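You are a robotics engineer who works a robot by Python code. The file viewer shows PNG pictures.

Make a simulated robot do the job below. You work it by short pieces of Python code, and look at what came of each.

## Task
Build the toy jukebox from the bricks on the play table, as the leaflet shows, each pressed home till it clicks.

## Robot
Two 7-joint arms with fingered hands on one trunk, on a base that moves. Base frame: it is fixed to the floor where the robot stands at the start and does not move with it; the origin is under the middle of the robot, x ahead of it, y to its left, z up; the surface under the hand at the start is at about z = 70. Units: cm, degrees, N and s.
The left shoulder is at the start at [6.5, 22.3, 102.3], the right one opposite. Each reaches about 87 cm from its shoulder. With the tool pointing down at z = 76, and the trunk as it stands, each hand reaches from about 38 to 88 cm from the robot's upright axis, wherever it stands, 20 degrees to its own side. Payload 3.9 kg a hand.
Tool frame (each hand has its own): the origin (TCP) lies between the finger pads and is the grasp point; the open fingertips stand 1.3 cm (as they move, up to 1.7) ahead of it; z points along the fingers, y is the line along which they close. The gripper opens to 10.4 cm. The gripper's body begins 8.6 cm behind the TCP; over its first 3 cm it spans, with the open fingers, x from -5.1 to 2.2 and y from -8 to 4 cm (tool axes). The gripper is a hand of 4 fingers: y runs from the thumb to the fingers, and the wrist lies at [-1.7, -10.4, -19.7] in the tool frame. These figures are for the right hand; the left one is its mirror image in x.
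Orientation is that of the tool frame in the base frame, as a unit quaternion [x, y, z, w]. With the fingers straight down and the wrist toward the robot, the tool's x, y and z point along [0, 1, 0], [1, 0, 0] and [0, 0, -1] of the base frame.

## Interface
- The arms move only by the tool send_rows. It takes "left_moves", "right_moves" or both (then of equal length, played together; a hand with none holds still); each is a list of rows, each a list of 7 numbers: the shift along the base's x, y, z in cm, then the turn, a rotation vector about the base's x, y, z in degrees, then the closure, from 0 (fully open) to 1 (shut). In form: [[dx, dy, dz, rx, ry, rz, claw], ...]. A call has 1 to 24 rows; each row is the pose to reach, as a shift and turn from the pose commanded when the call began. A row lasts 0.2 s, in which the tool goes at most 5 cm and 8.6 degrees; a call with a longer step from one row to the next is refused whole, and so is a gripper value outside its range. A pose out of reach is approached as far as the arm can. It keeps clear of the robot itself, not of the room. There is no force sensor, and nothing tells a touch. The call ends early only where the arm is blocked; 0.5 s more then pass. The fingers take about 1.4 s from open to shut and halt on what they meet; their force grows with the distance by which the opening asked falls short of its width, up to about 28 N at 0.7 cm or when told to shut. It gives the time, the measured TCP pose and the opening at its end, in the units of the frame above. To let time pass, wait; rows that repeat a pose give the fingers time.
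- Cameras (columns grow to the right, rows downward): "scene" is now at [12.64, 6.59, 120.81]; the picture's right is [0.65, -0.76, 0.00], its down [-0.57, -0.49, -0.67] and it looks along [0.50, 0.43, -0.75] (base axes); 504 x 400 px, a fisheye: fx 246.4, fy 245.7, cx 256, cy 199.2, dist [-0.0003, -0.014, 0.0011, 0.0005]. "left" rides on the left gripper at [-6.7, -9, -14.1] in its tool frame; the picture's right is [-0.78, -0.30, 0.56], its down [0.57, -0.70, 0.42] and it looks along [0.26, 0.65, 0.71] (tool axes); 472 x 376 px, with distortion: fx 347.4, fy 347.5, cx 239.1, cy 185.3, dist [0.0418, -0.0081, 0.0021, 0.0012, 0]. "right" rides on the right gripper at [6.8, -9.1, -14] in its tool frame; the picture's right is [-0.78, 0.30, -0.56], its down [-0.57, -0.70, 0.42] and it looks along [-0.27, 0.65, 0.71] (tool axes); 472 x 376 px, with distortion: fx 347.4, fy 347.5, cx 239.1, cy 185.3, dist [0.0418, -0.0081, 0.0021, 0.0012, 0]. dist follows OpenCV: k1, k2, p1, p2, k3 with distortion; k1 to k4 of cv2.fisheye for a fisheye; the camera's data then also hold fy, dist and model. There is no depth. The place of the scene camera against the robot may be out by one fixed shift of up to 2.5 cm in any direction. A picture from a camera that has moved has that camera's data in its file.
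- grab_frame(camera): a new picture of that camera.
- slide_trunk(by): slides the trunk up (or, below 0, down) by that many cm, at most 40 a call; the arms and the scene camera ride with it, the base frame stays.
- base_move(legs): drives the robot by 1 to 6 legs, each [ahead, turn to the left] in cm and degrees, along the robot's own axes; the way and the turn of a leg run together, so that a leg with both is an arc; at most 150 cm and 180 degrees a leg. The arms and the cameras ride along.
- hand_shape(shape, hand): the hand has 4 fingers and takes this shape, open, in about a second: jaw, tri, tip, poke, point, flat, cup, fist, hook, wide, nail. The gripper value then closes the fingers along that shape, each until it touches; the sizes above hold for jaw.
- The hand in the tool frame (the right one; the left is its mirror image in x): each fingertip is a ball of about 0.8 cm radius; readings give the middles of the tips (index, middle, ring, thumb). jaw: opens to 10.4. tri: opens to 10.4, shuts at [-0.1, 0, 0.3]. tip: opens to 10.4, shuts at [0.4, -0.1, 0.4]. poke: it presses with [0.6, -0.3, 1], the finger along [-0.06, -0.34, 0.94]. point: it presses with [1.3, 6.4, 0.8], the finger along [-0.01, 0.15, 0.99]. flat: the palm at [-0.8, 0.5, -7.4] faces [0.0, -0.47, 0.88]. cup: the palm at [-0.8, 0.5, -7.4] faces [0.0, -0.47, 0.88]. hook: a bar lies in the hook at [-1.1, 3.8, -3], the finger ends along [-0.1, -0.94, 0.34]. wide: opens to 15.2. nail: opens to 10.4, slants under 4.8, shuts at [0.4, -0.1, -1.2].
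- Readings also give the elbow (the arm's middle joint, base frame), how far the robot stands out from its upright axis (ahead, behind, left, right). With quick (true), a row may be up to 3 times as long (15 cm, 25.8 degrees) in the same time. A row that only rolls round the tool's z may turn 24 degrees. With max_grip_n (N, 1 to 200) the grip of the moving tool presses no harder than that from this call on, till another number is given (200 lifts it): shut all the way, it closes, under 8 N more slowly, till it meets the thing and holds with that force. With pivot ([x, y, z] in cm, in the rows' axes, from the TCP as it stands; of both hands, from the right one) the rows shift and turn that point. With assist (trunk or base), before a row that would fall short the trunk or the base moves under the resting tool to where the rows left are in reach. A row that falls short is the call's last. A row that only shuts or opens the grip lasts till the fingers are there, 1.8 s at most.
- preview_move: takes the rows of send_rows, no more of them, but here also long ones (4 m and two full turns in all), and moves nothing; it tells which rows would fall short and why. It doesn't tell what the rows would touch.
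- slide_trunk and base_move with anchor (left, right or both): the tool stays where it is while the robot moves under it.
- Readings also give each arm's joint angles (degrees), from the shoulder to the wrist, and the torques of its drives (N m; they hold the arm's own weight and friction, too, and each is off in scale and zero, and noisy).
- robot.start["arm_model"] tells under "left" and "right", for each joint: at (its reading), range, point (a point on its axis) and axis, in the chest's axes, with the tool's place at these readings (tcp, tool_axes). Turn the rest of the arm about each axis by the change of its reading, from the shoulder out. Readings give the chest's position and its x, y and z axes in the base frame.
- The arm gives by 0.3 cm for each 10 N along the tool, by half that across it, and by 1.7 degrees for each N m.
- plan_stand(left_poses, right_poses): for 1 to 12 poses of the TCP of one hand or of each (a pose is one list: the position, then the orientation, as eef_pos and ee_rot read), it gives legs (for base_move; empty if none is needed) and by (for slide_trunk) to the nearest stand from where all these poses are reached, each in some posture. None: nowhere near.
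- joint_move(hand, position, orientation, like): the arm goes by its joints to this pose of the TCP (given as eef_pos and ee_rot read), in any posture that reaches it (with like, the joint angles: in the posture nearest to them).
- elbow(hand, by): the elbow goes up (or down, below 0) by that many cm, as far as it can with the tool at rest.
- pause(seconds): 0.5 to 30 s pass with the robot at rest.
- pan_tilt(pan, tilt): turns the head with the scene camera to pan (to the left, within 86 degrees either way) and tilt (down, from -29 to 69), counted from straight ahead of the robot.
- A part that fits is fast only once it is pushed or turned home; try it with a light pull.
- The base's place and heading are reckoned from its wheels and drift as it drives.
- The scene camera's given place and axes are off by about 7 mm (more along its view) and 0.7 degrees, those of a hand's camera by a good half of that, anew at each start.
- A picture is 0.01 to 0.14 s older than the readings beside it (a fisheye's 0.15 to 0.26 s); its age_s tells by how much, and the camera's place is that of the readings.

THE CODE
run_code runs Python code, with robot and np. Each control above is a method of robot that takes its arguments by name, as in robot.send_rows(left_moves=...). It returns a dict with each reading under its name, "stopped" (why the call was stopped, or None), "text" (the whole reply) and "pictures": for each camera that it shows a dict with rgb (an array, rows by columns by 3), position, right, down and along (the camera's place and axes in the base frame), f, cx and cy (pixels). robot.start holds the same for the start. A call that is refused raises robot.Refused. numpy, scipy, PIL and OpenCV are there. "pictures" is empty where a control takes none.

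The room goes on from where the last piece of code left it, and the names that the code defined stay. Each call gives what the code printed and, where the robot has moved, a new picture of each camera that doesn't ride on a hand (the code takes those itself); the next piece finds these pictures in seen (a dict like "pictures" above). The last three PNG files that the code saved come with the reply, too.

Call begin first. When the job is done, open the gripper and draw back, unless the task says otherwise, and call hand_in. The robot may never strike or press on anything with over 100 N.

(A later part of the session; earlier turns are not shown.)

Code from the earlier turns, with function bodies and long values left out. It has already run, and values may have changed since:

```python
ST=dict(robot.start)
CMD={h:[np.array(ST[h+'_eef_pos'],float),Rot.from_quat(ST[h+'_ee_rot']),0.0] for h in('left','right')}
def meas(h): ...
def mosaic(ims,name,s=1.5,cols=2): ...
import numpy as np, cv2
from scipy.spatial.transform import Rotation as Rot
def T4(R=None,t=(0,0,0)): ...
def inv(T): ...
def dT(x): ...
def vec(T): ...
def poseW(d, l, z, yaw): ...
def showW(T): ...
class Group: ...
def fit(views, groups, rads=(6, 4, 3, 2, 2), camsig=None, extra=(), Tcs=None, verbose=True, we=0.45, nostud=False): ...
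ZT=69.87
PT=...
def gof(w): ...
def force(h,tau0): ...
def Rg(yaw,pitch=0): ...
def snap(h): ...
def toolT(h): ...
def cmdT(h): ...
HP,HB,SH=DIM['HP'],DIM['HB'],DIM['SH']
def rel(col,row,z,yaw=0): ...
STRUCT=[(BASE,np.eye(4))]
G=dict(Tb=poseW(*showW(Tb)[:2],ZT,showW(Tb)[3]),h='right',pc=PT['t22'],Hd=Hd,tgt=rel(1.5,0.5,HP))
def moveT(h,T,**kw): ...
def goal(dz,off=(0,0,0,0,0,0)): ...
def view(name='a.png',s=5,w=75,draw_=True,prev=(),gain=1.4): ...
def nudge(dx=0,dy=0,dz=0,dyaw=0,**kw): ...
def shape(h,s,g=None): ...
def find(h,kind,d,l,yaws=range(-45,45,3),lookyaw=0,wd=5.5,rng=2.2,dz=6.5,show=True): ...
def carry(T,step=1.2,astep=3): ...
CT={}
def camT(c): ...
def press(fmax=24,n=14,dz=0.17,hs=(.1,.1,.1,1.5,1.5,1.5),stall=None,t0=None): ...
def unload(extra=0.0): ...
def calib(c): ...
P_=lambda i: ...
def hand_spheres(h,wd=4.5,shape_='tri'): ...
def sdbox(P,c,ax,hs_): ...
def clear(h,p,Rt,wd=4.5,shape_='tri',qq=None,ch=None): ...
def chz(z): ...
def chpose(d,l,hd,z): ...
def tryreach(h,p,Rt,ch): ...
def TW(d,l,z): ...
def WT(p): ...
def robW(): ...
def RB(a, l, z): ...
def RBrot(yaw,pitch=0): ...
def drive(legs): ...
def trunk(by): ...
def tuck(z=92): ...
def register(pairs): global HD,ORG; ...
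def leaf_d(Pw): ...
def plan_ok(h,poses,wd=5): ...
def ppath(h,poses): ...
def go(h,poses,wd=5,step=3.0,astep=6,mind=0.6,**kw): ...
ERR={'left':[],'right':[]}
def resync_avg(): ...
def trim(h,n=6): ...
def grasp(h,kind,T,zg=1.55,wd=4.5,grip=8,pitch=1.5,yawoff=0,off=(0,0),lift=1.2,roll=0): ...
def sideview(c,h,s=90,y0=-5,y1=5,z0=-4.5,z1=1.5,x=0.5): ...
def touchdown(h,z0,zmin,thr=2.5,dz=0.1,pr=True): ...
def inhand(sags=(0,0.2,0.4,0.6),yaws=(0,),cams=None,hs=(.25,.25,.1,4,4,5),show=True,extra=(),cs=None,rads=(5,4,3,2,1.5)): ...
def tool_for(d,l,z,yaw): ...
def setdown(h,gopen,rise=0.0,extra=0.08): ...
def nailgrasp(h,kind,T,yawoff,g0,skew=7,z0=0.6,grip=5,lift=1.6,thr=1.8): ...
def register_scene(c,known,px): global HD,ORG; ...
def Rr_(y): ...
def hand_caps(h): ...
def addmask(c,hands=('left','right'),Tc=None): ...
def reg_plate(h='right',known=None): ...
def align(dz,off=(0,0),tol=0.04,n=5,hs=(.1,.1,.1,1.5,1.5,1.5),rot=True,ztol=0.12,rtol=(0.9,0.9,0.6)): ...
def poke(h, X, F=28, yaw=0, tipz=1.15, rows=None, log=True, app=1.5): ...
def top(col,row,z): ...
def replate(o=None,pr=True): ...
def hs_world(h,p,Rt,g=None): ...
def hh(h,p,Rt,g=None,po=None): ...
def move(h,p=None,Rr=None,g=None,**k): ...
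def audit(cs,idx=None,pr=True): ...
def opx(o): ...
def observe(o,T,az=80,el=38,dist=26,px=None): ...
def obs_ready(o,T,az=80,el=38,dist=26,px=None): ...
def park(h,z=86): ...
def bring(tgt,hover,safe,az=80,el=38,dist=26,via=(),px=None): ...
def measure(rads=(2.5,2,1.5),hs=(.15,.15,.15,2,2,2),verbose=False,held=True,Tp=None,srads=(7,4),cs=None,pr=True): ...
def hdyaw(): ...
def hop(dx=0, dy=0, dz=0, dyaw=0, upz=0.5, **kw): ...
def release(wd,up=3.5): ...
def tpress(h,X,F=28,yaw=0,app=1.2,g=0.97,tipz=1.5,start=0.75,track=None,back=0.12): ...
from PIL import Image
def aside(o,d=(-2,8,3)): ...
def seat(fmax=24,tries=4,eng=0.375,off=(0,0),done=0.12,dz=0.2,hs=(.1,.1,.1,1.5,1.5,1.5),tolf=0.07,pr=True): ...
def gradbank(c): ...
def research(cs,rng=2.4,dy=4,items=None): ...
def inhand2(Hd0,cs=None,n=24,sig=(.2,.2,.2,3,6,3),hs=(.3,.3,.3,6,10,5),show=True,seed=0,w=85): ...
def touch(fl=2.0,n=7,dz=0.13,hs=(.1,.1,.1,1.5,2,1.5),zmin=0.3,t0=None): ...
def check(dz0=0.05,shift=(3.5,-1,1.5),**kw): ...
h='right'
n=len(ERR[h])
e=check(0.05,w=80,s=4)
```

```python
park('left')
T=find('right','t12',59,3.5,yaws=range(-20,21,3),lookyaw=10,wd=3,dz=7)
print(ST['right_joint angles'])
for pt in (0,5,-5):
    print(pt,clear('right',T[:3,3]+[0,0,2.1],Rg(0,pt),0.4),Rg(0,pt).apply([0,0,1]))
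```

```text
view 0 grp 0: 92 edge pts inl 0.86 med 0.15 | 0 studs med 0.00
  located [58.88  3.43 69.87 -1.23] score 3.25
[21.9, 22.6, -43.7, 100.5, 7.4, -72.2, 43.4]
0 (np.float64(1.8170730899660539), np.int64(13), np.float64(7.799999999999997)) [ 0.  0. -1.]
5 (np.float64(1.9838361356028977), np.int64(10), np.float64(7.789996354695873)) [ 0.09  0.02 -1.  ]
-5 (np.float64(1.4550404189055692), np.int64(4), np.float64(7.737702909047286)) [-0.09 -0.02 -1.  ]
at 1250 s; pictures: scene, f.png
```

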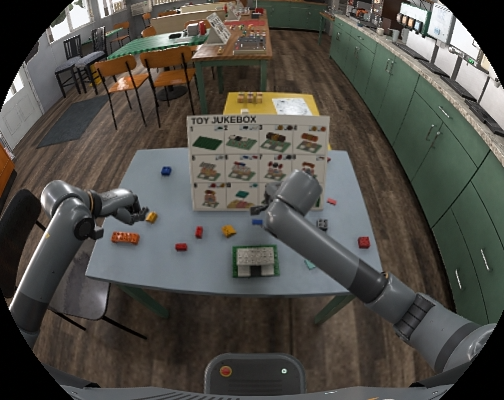

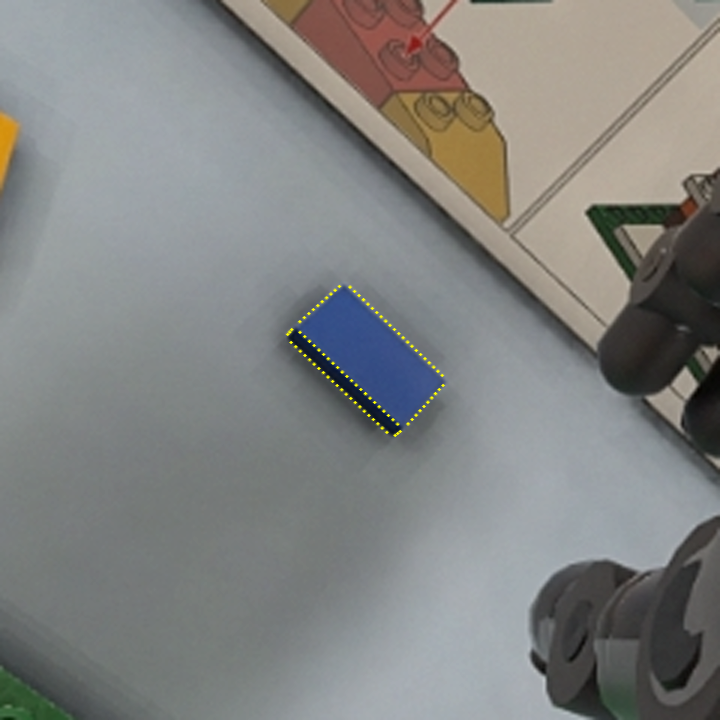

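```python
def drag(h,T,yaw,pts,yaw2=None,thr=2.5):
    Rt=Rg(yaw,1.0);c=T[:3,3].copy();c[2]=ZT
    move(h,g=0.97,quiet=True,hold=2,max_grip_n=200)
    go(h,[(c+[0,0,5],Rt),(c+[0,0,3.2],Rt)],wd=0.5,step=1.5);trim(h,3)
    t0,F=touchdown(h,ZT+2.4,ZT+1.4,thr=thr);z=CMD[h][0][2];n=len(ERR[h])
    for i,(d,l) in enumerate(pts):
        y=yaw if yaw2 is None else yaw+(yaw2-yaw)*(i+1)/len(pts)
        p=TW(d,l,0);p[2]=z;assert move(h,p,Rg(y,1.0),step=0.6,astep=2,quiet=True,hold=1);print('  at',WT(meas(h)[0]).round(2),force(h,t0).round(1))
    move(h,CMD[h][0]+[0,0,1.0],step=0.5,quiet=True);move(h,CMD[h][0]+[0,0,4],step=2,quiet=True);del ERR[h][n:]
drag('right',T,-1,[(57.5,-1),(55,-5),(53,-8.5)],yaw2=10)
T=find('right','t12',53,-8.5,yaws=range(-30,41,3),lookyaw=0,wd=3,dz=7,rng=3)
```

```text
preview: every row is in reach
right at [58.83  3.59 73.08] q [ 26.  12. -48.  83.  -4. -69.  58.] elbow [ 22. -20.  92.] min clear 2.4 arm clear 2.4
touch ['2.30/2.32/0.3', '2.20/2.18/-0.4', '2.10/2.04/-0.2', '2.00/2.00/-1.0', '1.90/1.97/-2.4', '1.80/2.03/-3.1']
  at [57.5  -0.99 71.72] [ 2.6 -0.9 -5.6]
  at [55.13 -5.01 71.79] [ 0.3 -1.8 -2.9]
  at [52.99 -8.62 71.76] [-0.  -2.9 -4.9]
  view 0 grp 0: 105 edge pts inl 0.88 med 0.30 | 0 studs med 0.00
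  located [52.75 -7.46 69.87 15.4 ] score 3.13
at 1268 s; pictures: scene, f.png
```

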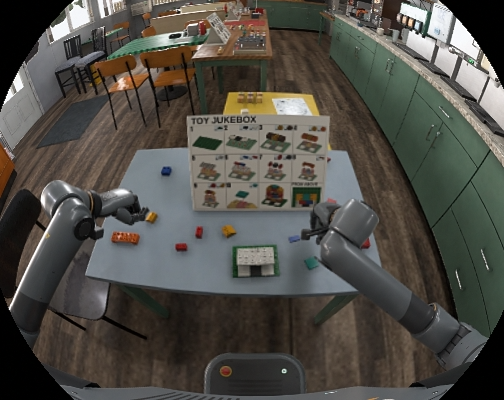

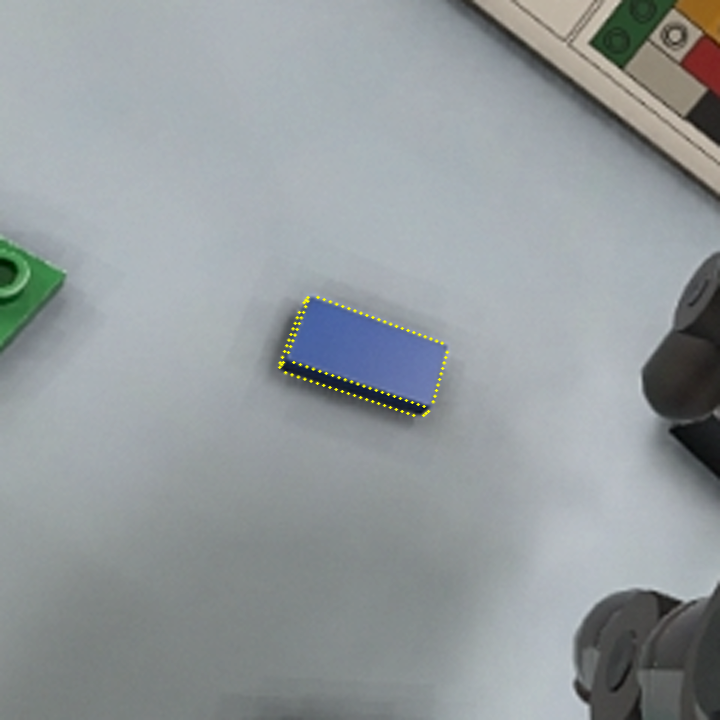

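```python
shape('right','nail')
for wd in (3.6,3.0,2.4,1.6,1.0):
    move('right',g=gof(wd),quiet=True,hold=2,max_grip_n=200);ft=np.array(ST['right_fingertips'])
    print(wd,ST['right_opening'],ft[0],ft[3],'skew %.1f'%np.degrees(np.arctan2(ft[0,0]-ft[3,0],ft[0,1]-ft[3,1])),'mid',(ft[0]+ft[3])/2,ft[1])
c=snap('right');Image.fromarray(c['rgb']).resize((944,752),Image.LANCZOS).save('g.png')
```

```text
3.6 3.58 [ 0.93  2.37 -1.13] [ 0.05 -2.69 -1.27] skew 9.9 mid [ 0.49 -0.16 -1.2 ] [-1.04 -0.34 -4.55]
3.0 2.9 [ 0.9   2.09 -1.19] [ 0.05 -2.34 -1.28] skew 10.9 mid [ 0.48 -0.12 -1.23] [-1.04 -0.34 -4.55]
2.4 2.37 [ 0.92  1.94 -1.21] [ 0.   -2.12 -1.3 ] skew 12.8 mid [ 0.46 -0.09 -1.25] [-1.04 -0.34 -4.55]
1.6 1.48 [ 0.9   1.43 -1.25] [-0.01 -1.72 -1.3 ] skew 16.1 mid [ 0.45 -0.15 -1.27] [-1.04 -0.34 -4.55]
1.0 1.0 [ 0.83  1.13 -1.17] [ 0.14 -1.39 -1.35] skew 15.3 mid [ 0.48 -0.13 -1.26] [-1.04 -0.34 -4.55]
at 1276 s; pictures: scene, g.png
```

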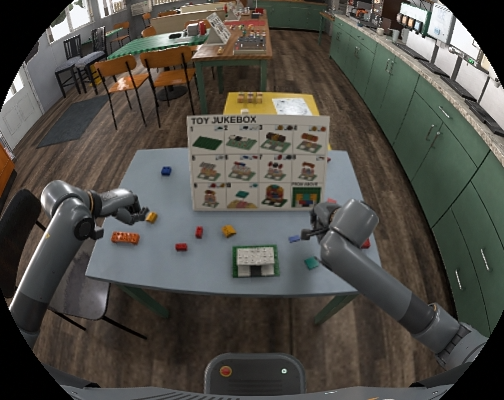

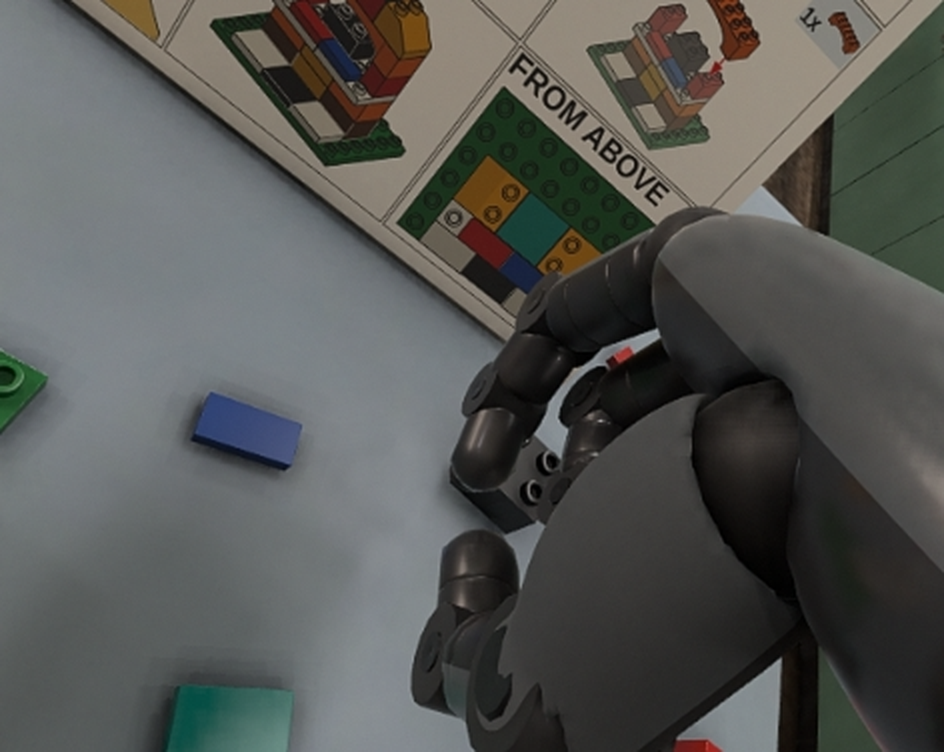

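```python
move('right',g=gof(2.7),quiet=True,hold=2,max_grip_n=200)
nailgrasp('right','t12',T,0,gof(2.7),skew=14,z0=0.4)
Tl=T.copy();Tl[2,3]+=1.4
inhand2(inv(toolT('right'))@Tl,w=60,sig=(.15,.15,.15,4,5,4))
print(ST['right_joint angles'])
```

```text
clear [ 4.5 13. ]
preview: every row is in reach
touch ['0.30/0.36/0.8', '0.20/0.19/-0.1', '0.10/0.08/0.1', '0.00/-0.10/0.3', '-0.10/-0.09/1.1', '-0.20/-0.24/-0.5', '-0.30/-0.28/-1.6', '-0.40/-0.34/-4.1']
closed 1.09 z -0.33 [-1.4 -0.1 -1.5]
lifted 1.03 [0.84, 1.04, -1.21] [0.13, -1.66, -1.34]
  score 56 [ 0.36 -0.22 -0.01] [71.1  13.41  5.88  2.37]
  score 53 [ 0.41 -0.3  -0.11] [71.2  13.67  4.68  2.86]
  score 53 [ 0.4  -0.28 -0.1 ] [71.19 13.67  5.51  2.89]
  score 53 [ 0.4  -0.28 -0.09] [71.17 13.66  5.43  2.85]
[10.9, 30.3, -44.8, 102.2, 0.6, -64.3, 53.3]
at 1289 s; pictures: scene, h.png
```

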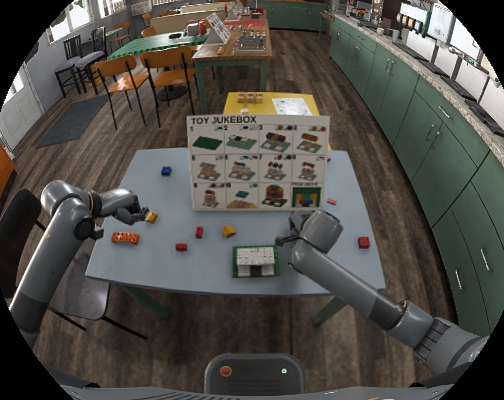

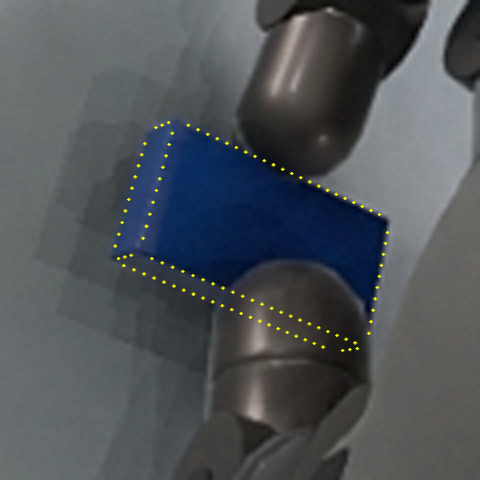

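```python
Tw=toolT('right')@G['Hd'];w=showW(Tw);G['Hd']=inv(toolT('right'))@poseW(w[0],w[1],w[2],w[3])
bring(rel(4.5,1,2*HP+2*HB),hover=1.7,safe=7.6)
for i in range(2): measure(cs=G['cs'],hs=(.2,.2,.2,5,5,4),rads=(4,3,2,1.5))
print(ST['right_joint angles']);view(w=60,s=6)
```

```text
preview: every row is in reach
right at [43.58  2.14 77.37] q [  9.  19. -56. 114. -15. -91.  68.] elbow [ 13. -25.  90.] min clear 9.2 arm clear 16.0
opening 0.99
err [-0.05 -0.03  1.81  0.43 -0.36 -1.1 ] | inl [(759, 0.9, 16), (54, 0.91, 0), (678, 0.81, 24), (45, 0.69, 0)] | plate [45.77  4.18  2.7 ] | Hd [ 0.39 -0.31 -0.05]
err [-0.06 -0.03  1.82  3.03 -0.16 -0.72] | inl [(761, 0.9, 16), (61, 0.77, 0), (677, 0.82, 25), (45, 0.89, 0)] | plate [45.76  4.18  2.68] | Hd [ 0.4  -0.32 -0.07]
err [-0.07 -0.01  1.82  6.51  0.46 -0.28] | inl [(758, 0.89, 16), (61, 0.95, 0), (679, 0.81, 25), (33, 0.94, 0)] | plate [45.76  4.18  2.68] | Hd [ 0.41 -0.3  -0.06]
err [-0.07 -0.    1.81  7.18  0.62 -0.19] | inl [(757, 0.9, 16), (61, 0.95, 0), (679, 0.81, 25), (32, 0.97, 0)] | plate [45.76  4.18  2.69] | Hd [ 0.41 -0.29 -0.06]
[8.4, 18.8, -56.1, 113.2, -15.4, -89.6, 67.9]
at 1296 s; pictures: scene, a.png
```

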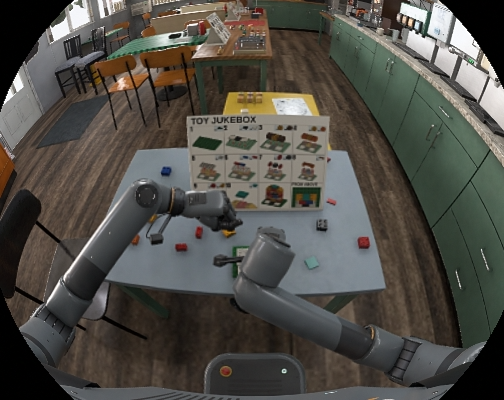

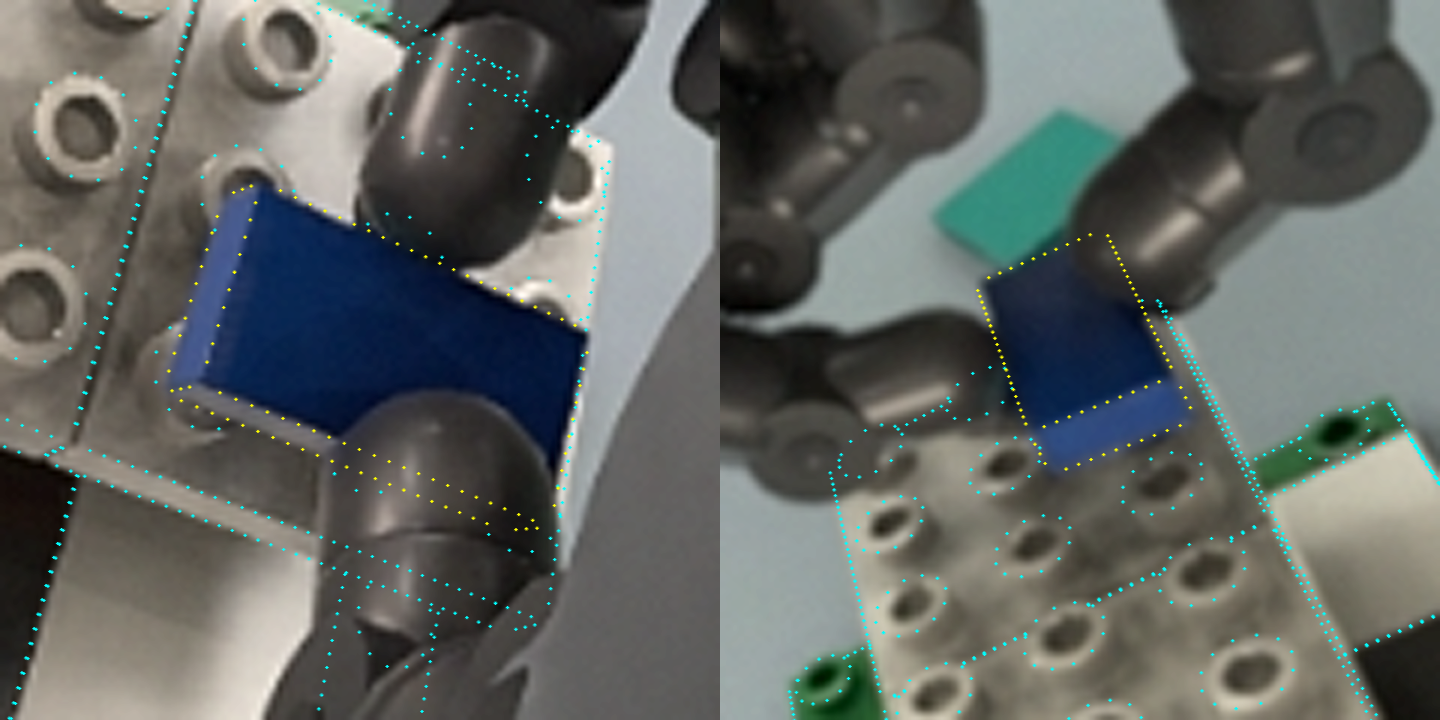

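```python
hs_=(.1,.1,.1,2.5,2,2)
align(1.2,tol=0.05,hs=hs_,n=3,rtol=(2.5,1.5,0.8))
measure(cs=G['cs'],hs=hs_)
align(0.72,tol=0.035,hs=hs_,n=4,rtol=(2.5,1.5,0.8))
print(ST['right_joint angles'],ST['right_opening']);view(w=60,s=6)
```

```text
err [-0.06 -0.03  1.25  1.74  0.45 -0.23] | inl [(727, 0.76, 16), (63, 0.95, 0), (664, 0.83, 21), (47, 0.91, 0)] | plate [45.73  4.14  2.66] | Hd [ 0.4  -0.26 -0.03]
err [-0.04 -0.02  1.25  1.59  0.32 -0.18] | inl [(735, 0.76, 16), (61, 0.98, 0), (666, 0.83, 21), (44, 0.89, 0)] | plate [45.72  4.14  2.65] | Hd [ 0.4  -0.26 -0.02]
err [-0.04 -0.02  1.25  1.54  0.3  -0.18] | inl [(734, 0.77, 16), (61, 0.98, 0), (666, 0.83, 21), (44, 0.89, 0)] | plate [45.72  4.14  2.65] | Hd [ 0.39 -0.26 -0.02]
err [ 0.05 -0.09  0.75  5.17 -0.98 -0.23] | inl [(707, 0.8, 17), (69, 0.97, 0), (667, 0.81, 21), (40, 0.9, 0)] | plate [45.77  4.11  2.66] | Hd [ 0.39 -0.35 -0.03]
err [-0.05 -0.04  0.72  2.31 -1.22 -0.14] | inl [(615, 0.82, 20), (63, 0.98, 0), (662, 0.81, 20), (40, 0.93, 0)] | plate [45.76  4.1   2.71] | Hd [ 0.37 -0.32  0.01]
err [-0.02 -0.01  0.62  2.33 -1.62  1.07] | inl [(607, 0.84, 21), (36, 0.97, 0), (663, 0.85, 20), (17, 0.88, 0)] | plate [45.77  4.09  2.69] | Hd [ 0.43 -0.34  0.09]
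err [-0.05  0.05  0.63  3.05 -2.59  0.04] | inl [(441, 0.88, 22), (57, 0.7, 0), (663, 0.82, 21), (29, 0.83, 0)] | plate [45.73  4.13  2.71] | Hd [ 0.42 -0.32  0.12]
[11.0, 15.5, -51.7, 109.9, -5.2, -94.8, 64.2] 0.88
at 1302 s; pictures: scene, a.png
```

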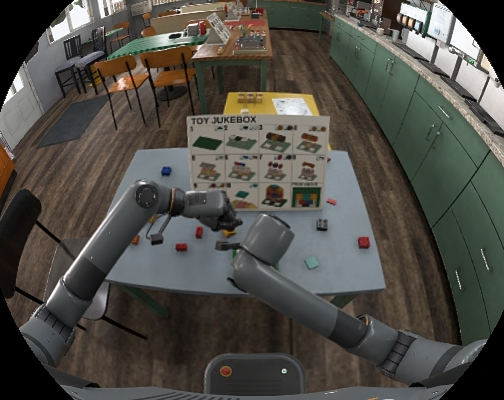

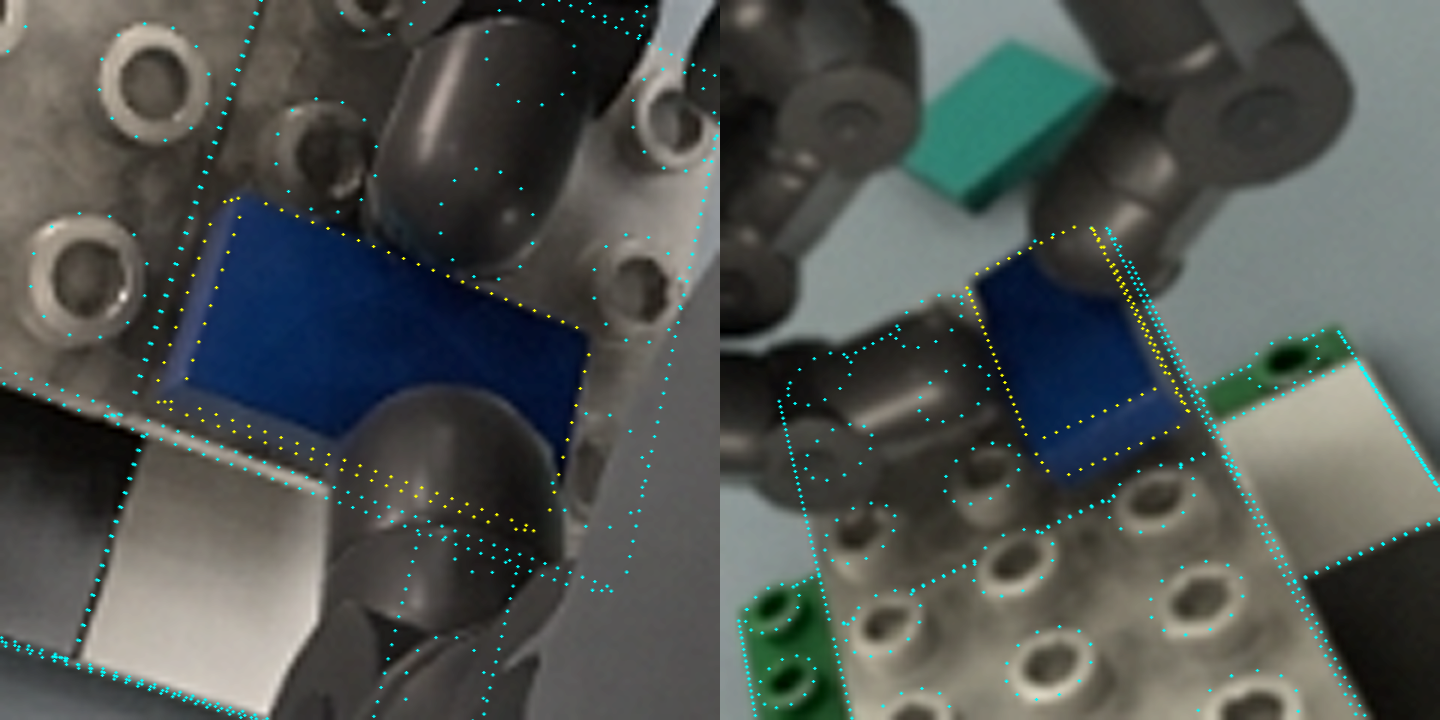

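```python
def refit(cs=None,n=20,sig=(.1,.1,.12,5,4,2),hs=(.2,.2,.2,6,6,4),held=True,T0=None):
    h=G['h'];cs=cs or G['cs'];rs=np.random.RandomState(1);Tcs=G['r']['Tc'];best=[];T0=G['Tp'] if T0 is None else T0
    ex=[(pc,G['Tb']@T) for pc,T in STRUCT];nc=6*len(cs)
    for k in range(n):
        g=Group([(G['pc'],np.eye(4))],T0@dT(rs.randn(6)*np.array(sig)*(k>0)),hs);gs=Group(STRUCT,G['Tb'],[.5,.5,0,0,0,2])
        r=fit(cs,[gs,g],rads=(4,3,2,1.5),camsig=[.09,.09,.09,.2,.2,.2],verbose=False,xc0=G['r']['x'][-nc:],we=0.38)
        best.append((sum(i[2]*i[3]+8*i[5] for i in r['info'] if i[1]==1),k,g.T,gs.T,r))
    best.sort(key=lambda x:-x[0])
    for sc,k,T,Tb,r in best[:5]: print('  score',round(sc),vec(inv(Tb@G['tgt'])@T))
    sc,k,G['Tp'],G['Tb'],G['r']=best[0]
    if held: G['Hd']=CT[h]@inv(G['r']['Tc'][0])@G['Tp']
refit(n=12)
ims=view(name=None,w=45,s=8,gain=2.0);mosaic(view(name=None,w=45,s=8,draw_=False,gain=2.0)+ims,'a.png',1,2)
print(ST['right_fingertips'])
```

```text
score 106 [-0.01  0.    0.62 -6.78 -5.55 -2.04]
  score 105 [ 0.    0.01  0.6  -5.73 -5.6  -2.05]
  score 103 [-0.01  0.02  0.61 -5.37 -5.22 -1.99]
  score 102 [-0.    0.02  0.6  -5.36 -5.38 -2.  ]
  score 87 [-0.01 -0.07  0.63 -3.99 -5.45  1.62]
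[[0.8, 0.83, -1.25], [-1.15, -0.2, -5.6], [-3.02, -0.48, -6.32], [0.09, -1.63, -1.32]]
at 1302 s; pictures: a.png
```

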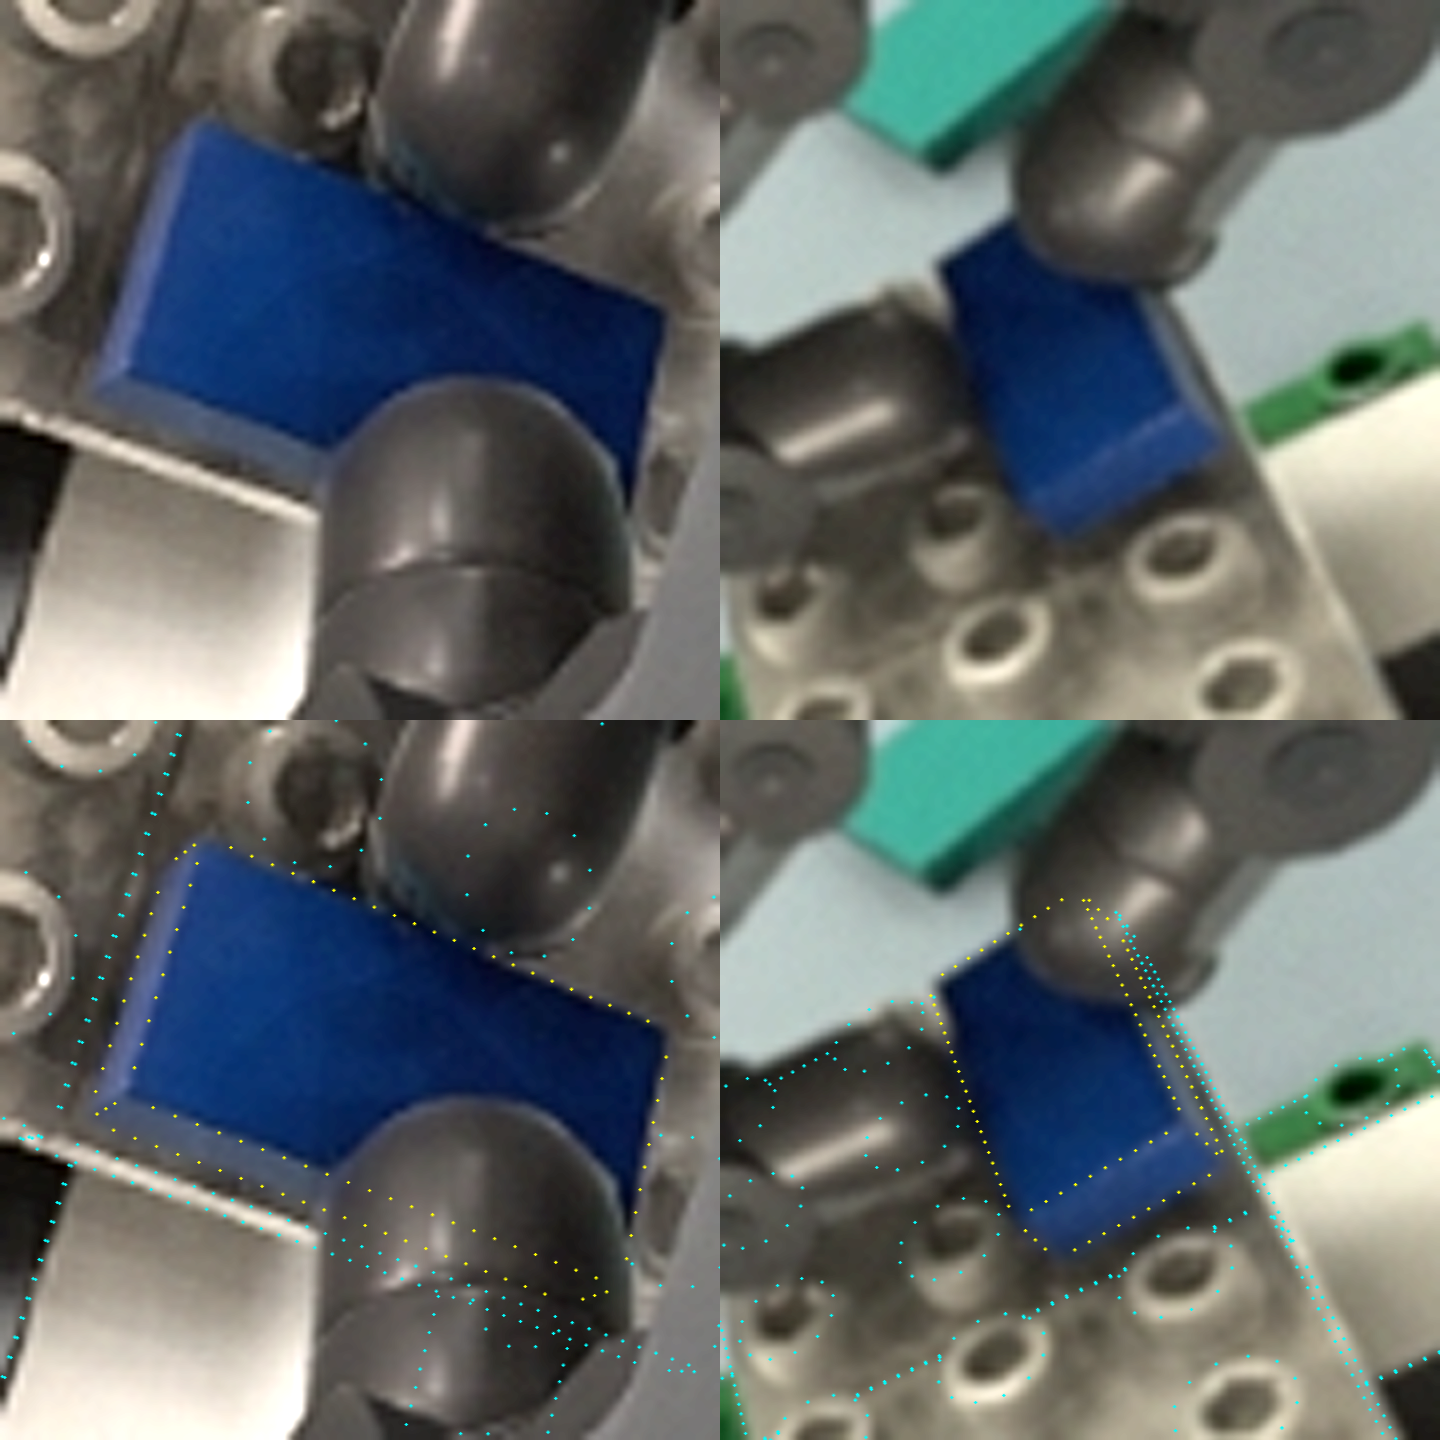

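```python
def twist(d,rv,hold=1,step=0.5):
    h=G['h'];c=G['Tp'][:3,3];Rb=G['Tb'][:3,:3]@G['tgt'][:3,:3]
    D=T4(None,c+Rb@np.array(d,float))@T4(Rot.from_rotvec(np.radians(Rb@np.array(rv,float))))@T4(None,-c)
    return moveT(h,D@cmdT(h),step=step,astep=2.5,hold=hold,quiet=True)
G['tau0']=np.array(ST['right_joint torques'])
twist([0,0,-0.1],[5.5,4,1.8])
e=measure(hs=hs_);refit(n=8);print(force('right',G['tau0']),ST['right_opening'],ST['right_fingertips'])
ims=view(name=None,w=45,s=8,gain=2.0);mosaic(ims,'a.png',1,2)
```

```text
err [ 0.06 -0.08  0.5  -1.84 -1.6  -0.32] | inl [(635, 0.85, 16), (61, 0.89, 0), (667, 0.81, 21), (48, 0.88, 0)] | plate [45.77  4.1   2.74] | Hd [ 0.37 -0.35  0.15]
  score 99 [ 0.06 -0.11  0.51 -3.61 -2.09  0.04]
  score 99 [ 0.06 -0.11  0.51 -3.48 -2.07  0.01]
  score 98 [ 0.06 -0.09  0.5  -2.35 -1.85 -0.3 ]
  score 97 [ 0.06 -0.11  0.52 -3.72 -2.16 -0.08]
  score 96 [ 0.06 -0.09  0.5  -2.84 -1.78 -0.02]
[ 0.17  0.34 -0.16] 0.88 [[0.8, 0.83, -1.25], [-1.15, -0.2, -5.6], [-3.02, -0.48, -6.32], [0.09, -1.63, -1.32]]
at 1303 s; pictures: scene, a.png
```

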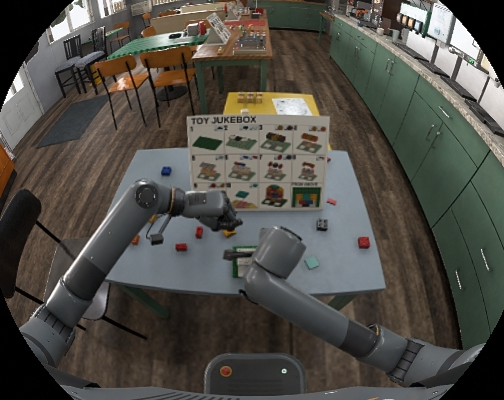

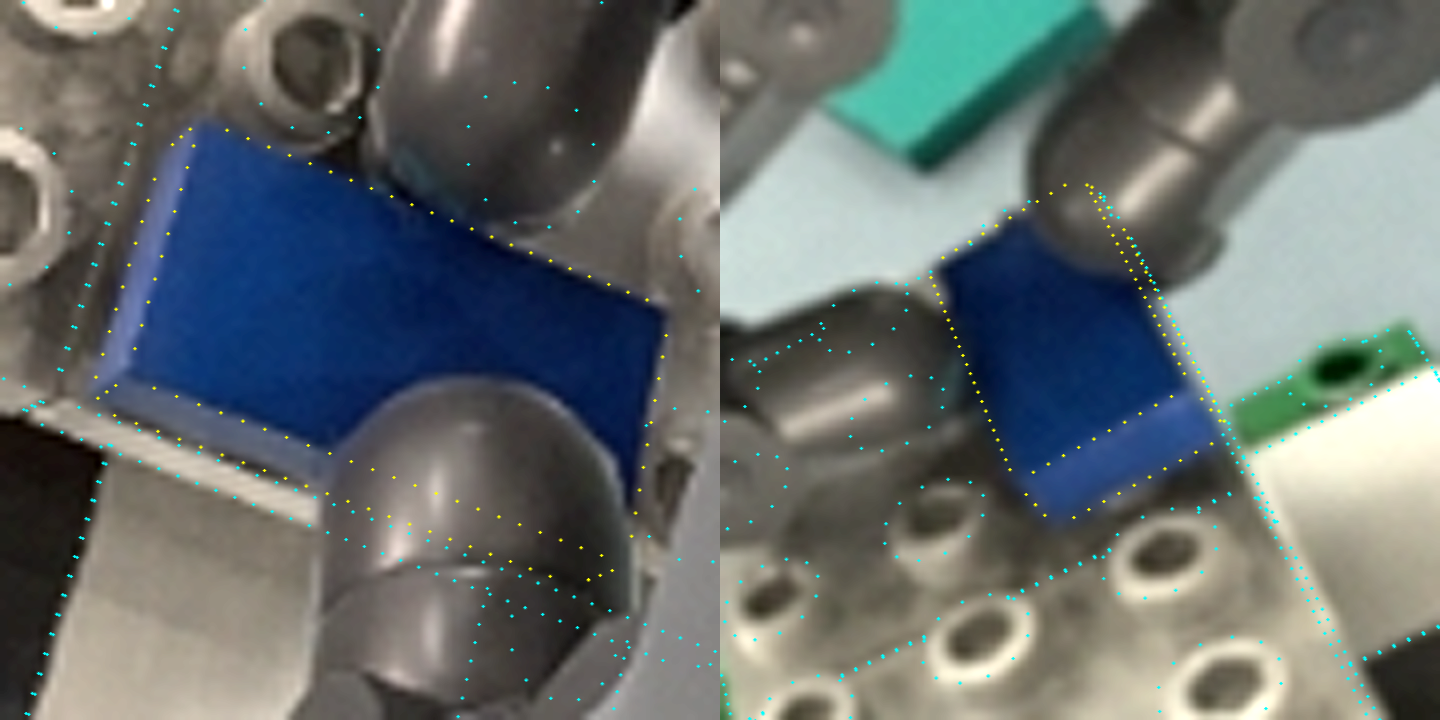

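```python
twist([-0.02,0.055,0.02],[1.5,1.2,0])
e=measure(hs=hs_);refit(n=5);print(force('right',G['tau0']),ST['right_opening'])
ims=view(name=None,w=45,s=8,gain=2.0);mosaic(ims,'a.png',1,2)
```

```text
err [ 0.03 -0.03  0.61 -2.06 -1.13 -0.11] | inl [(633, 0.88, 17), (65, 0.85, 0), (668, 0.81, 22), (49, 0.69, 0)] | plate [45.76  4.15  2.7 ] | Hd [ 0.37 -0.37  0.14]
  score 97 [ 0.03 -0.04  0.62 -3.   -1.39 -0.25]
  score 97 [ 0.04 -0.03  0.62 -2.87 -1.36 -0.15]
  score 96 [ 0.04 -0.    0.6  -0.6  -0.92 -0.23]
  score 92 [ 0.04 -0.02  0.61 -1.81 -1.19 -0.22]
  score 57 [-0.   -0.09  0.91  1.03 10.93  1.56]
[ 1.13  0.6  -1.72] 0.88
at 1304 s; pictures: scene, a.png
```

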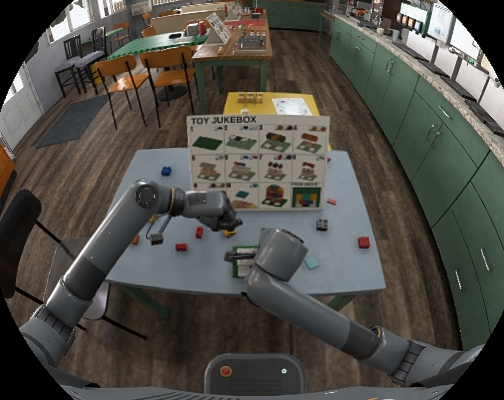

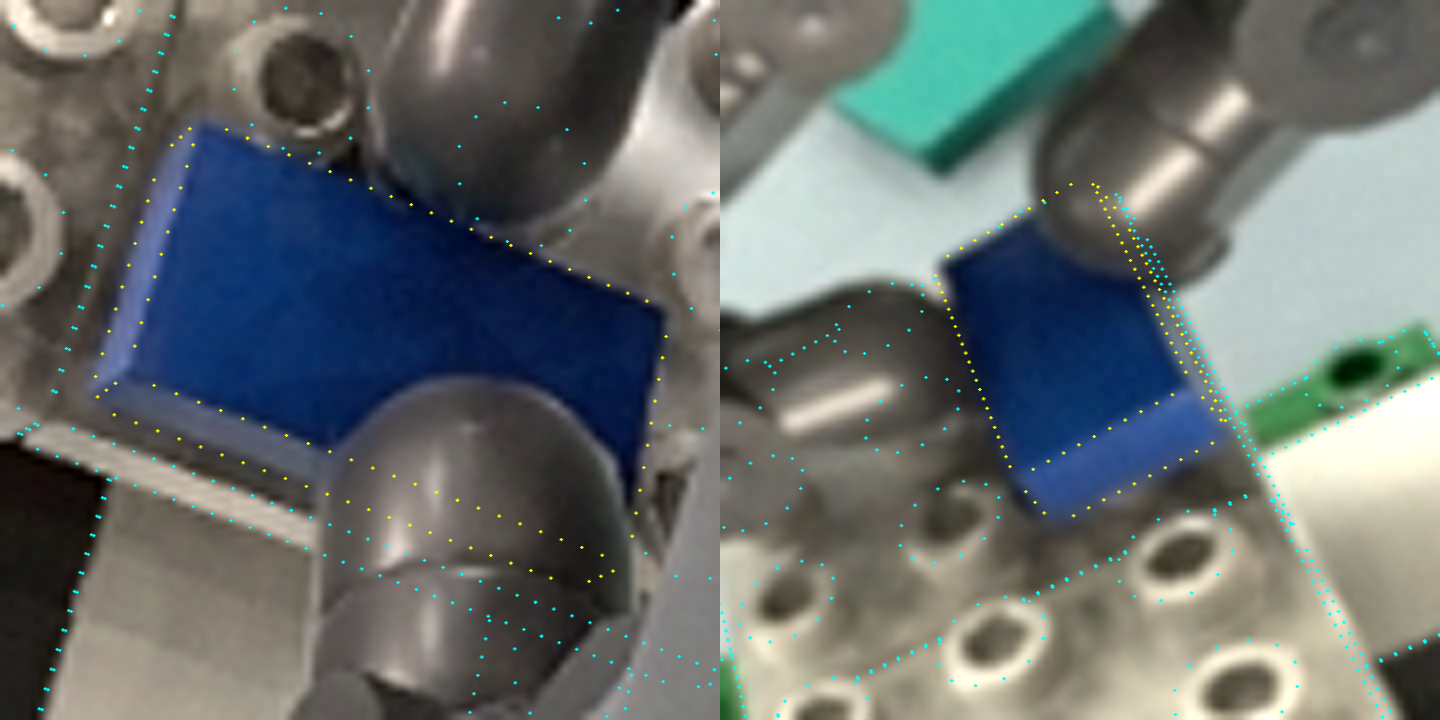

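```python
e=touch(fl=2.5,hs=hs_,dz=0.13);refit(n=4)
ims=view(name=None,w=45,s=8,gain=2.0);mosaic(ims,'a.png',1,2)
```

```text
e [ 0.02  0.03  0.45 -2.23 -0.89 -0.33] F [ 1.9  0.4 -2.7] Hd [ 0.36 -0.37  0.14] op 0.88
  score 100 [ 0.02  0.03  0.45 -2.31 -0.87 -0.39]
  score 95 [ 0.03  0.05  0.43 -0.62 -0.73 -0.56]
  score 91 [ 0.03  0.08  0.41  0.63 -0.09 -0.27]
  score 57 [-0.01 -0.04  0.75  0.8  10.84  1.7 ]
at 1305 s; pictures: scene, a.png
```

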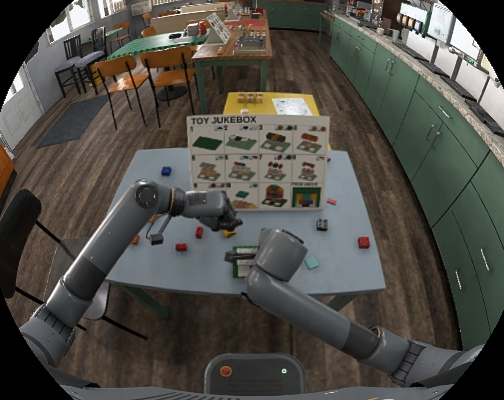

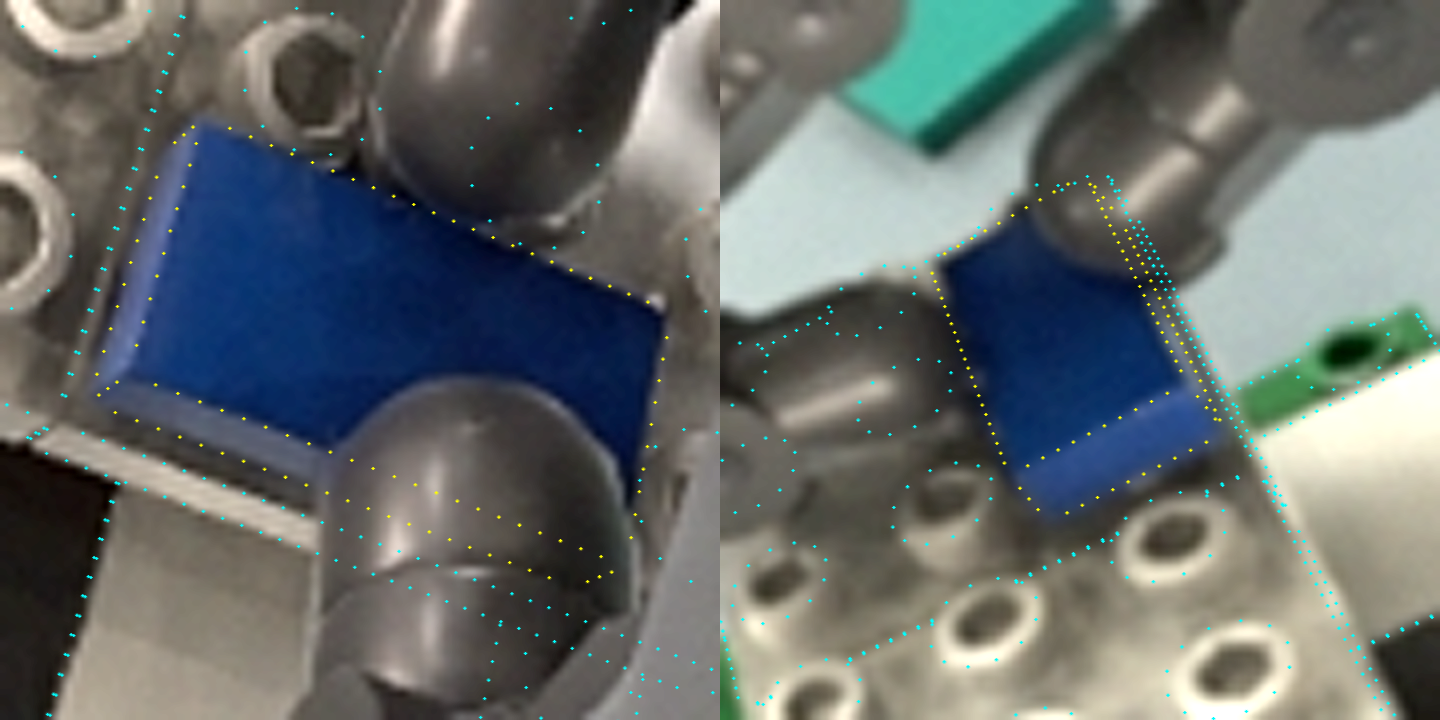

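```python
e=touch(fl=2.5,hs=hs_,dz=0.13,n=3,zmin=0.25);refit(n=4)
ims=view(name=None,w=45,s=8,gain=2.0);mosaic(ims,'a.png',1,2)
```

```text
e [ 0.06 -0.05  0.39 -2.56  0.29 -0.39] F [-0.7  0.1 -0.5] Hd [ 0.37 -0.38  0.11] op 0.82
  e [ 0.05 -0.04  0.33 -4.38  1.44  0.04] F [ 0.6  0.7 -4. ] Hd [ 0.38 -0.36  0.12] op 0.82
  score 111 [ 0.04 -0.05  0.33 -5.25  1.54  0.23]
  score 109 [ 0.04 -0.06  0.35 -5.91  1.33  0.11]
  score 105 [ 0.04 -0.03  0.32 -4.47  1.86  0.36]
  score 64 [ 0.06 -0.14  0.72 -1.96  9.61  0.68]
at 1307 s; pictures: scene, a.png
```

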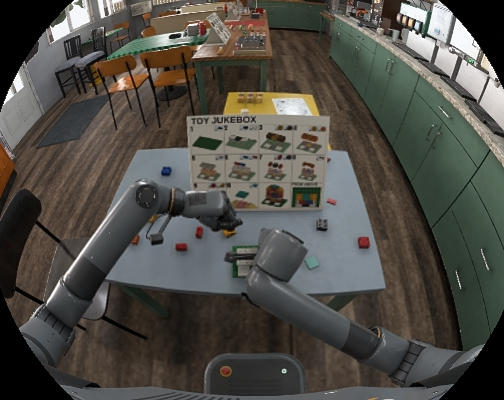

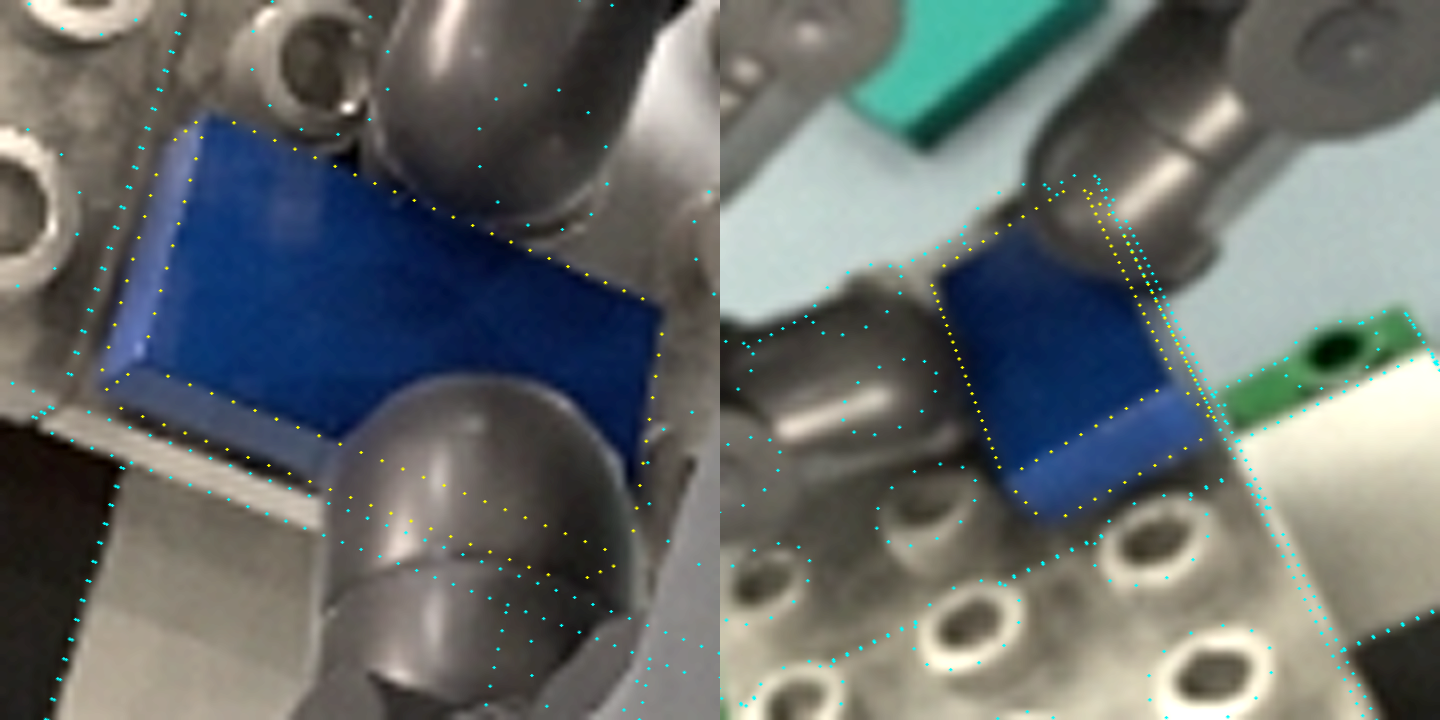

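```python
t0=G['tau0']
for i in range(3):
    nudge(dz=-0.14);F=force('right',t0);e=measure(hs=hs_,pr=False);print(e,F.round(1),ST['right_opening'],G['Hd'][:3,3])
    if F[2]<-8 or e[2]<0.08: break
refit(n=4)
ims=view(name=None,w=45,s=8,gain=2.0);mosaic(ims,'a.png',1,2)
```

```text
[ 0.05 -0.04  0.28 -5.56  2.8   0.35] [ 0.3  0.9 -4.4] 0.83 [ 0.38 -0.37  0.1 ]
[ 0.05 -0.06  0.23 -6.11  4.14  0.4 ] [ 2.   1.2 -6.7] 0.88 [ 0.38 -0.38  0.08]
[ 0.05 -0.06  0.21 -5.33  4.68  0.31] [ 1.   0.6 -7.3] 0.92 [ 0.39 -0.4   0.06]
  score 101 [ 0.05 -0.04  0.2  -4.36  4.98  0.31]
  score 99 [ 0.04 -0.06  0.22 -5.08  4.75  0.28]
  score 97 [ 0.04 -0.07  0.23 -5.83  4.58  0.27]
  score 70 [ 0.34 -0.07  0.17 -6.9  -0.38 -1.06]
at 1309 s; pictures: scene, a.png
```

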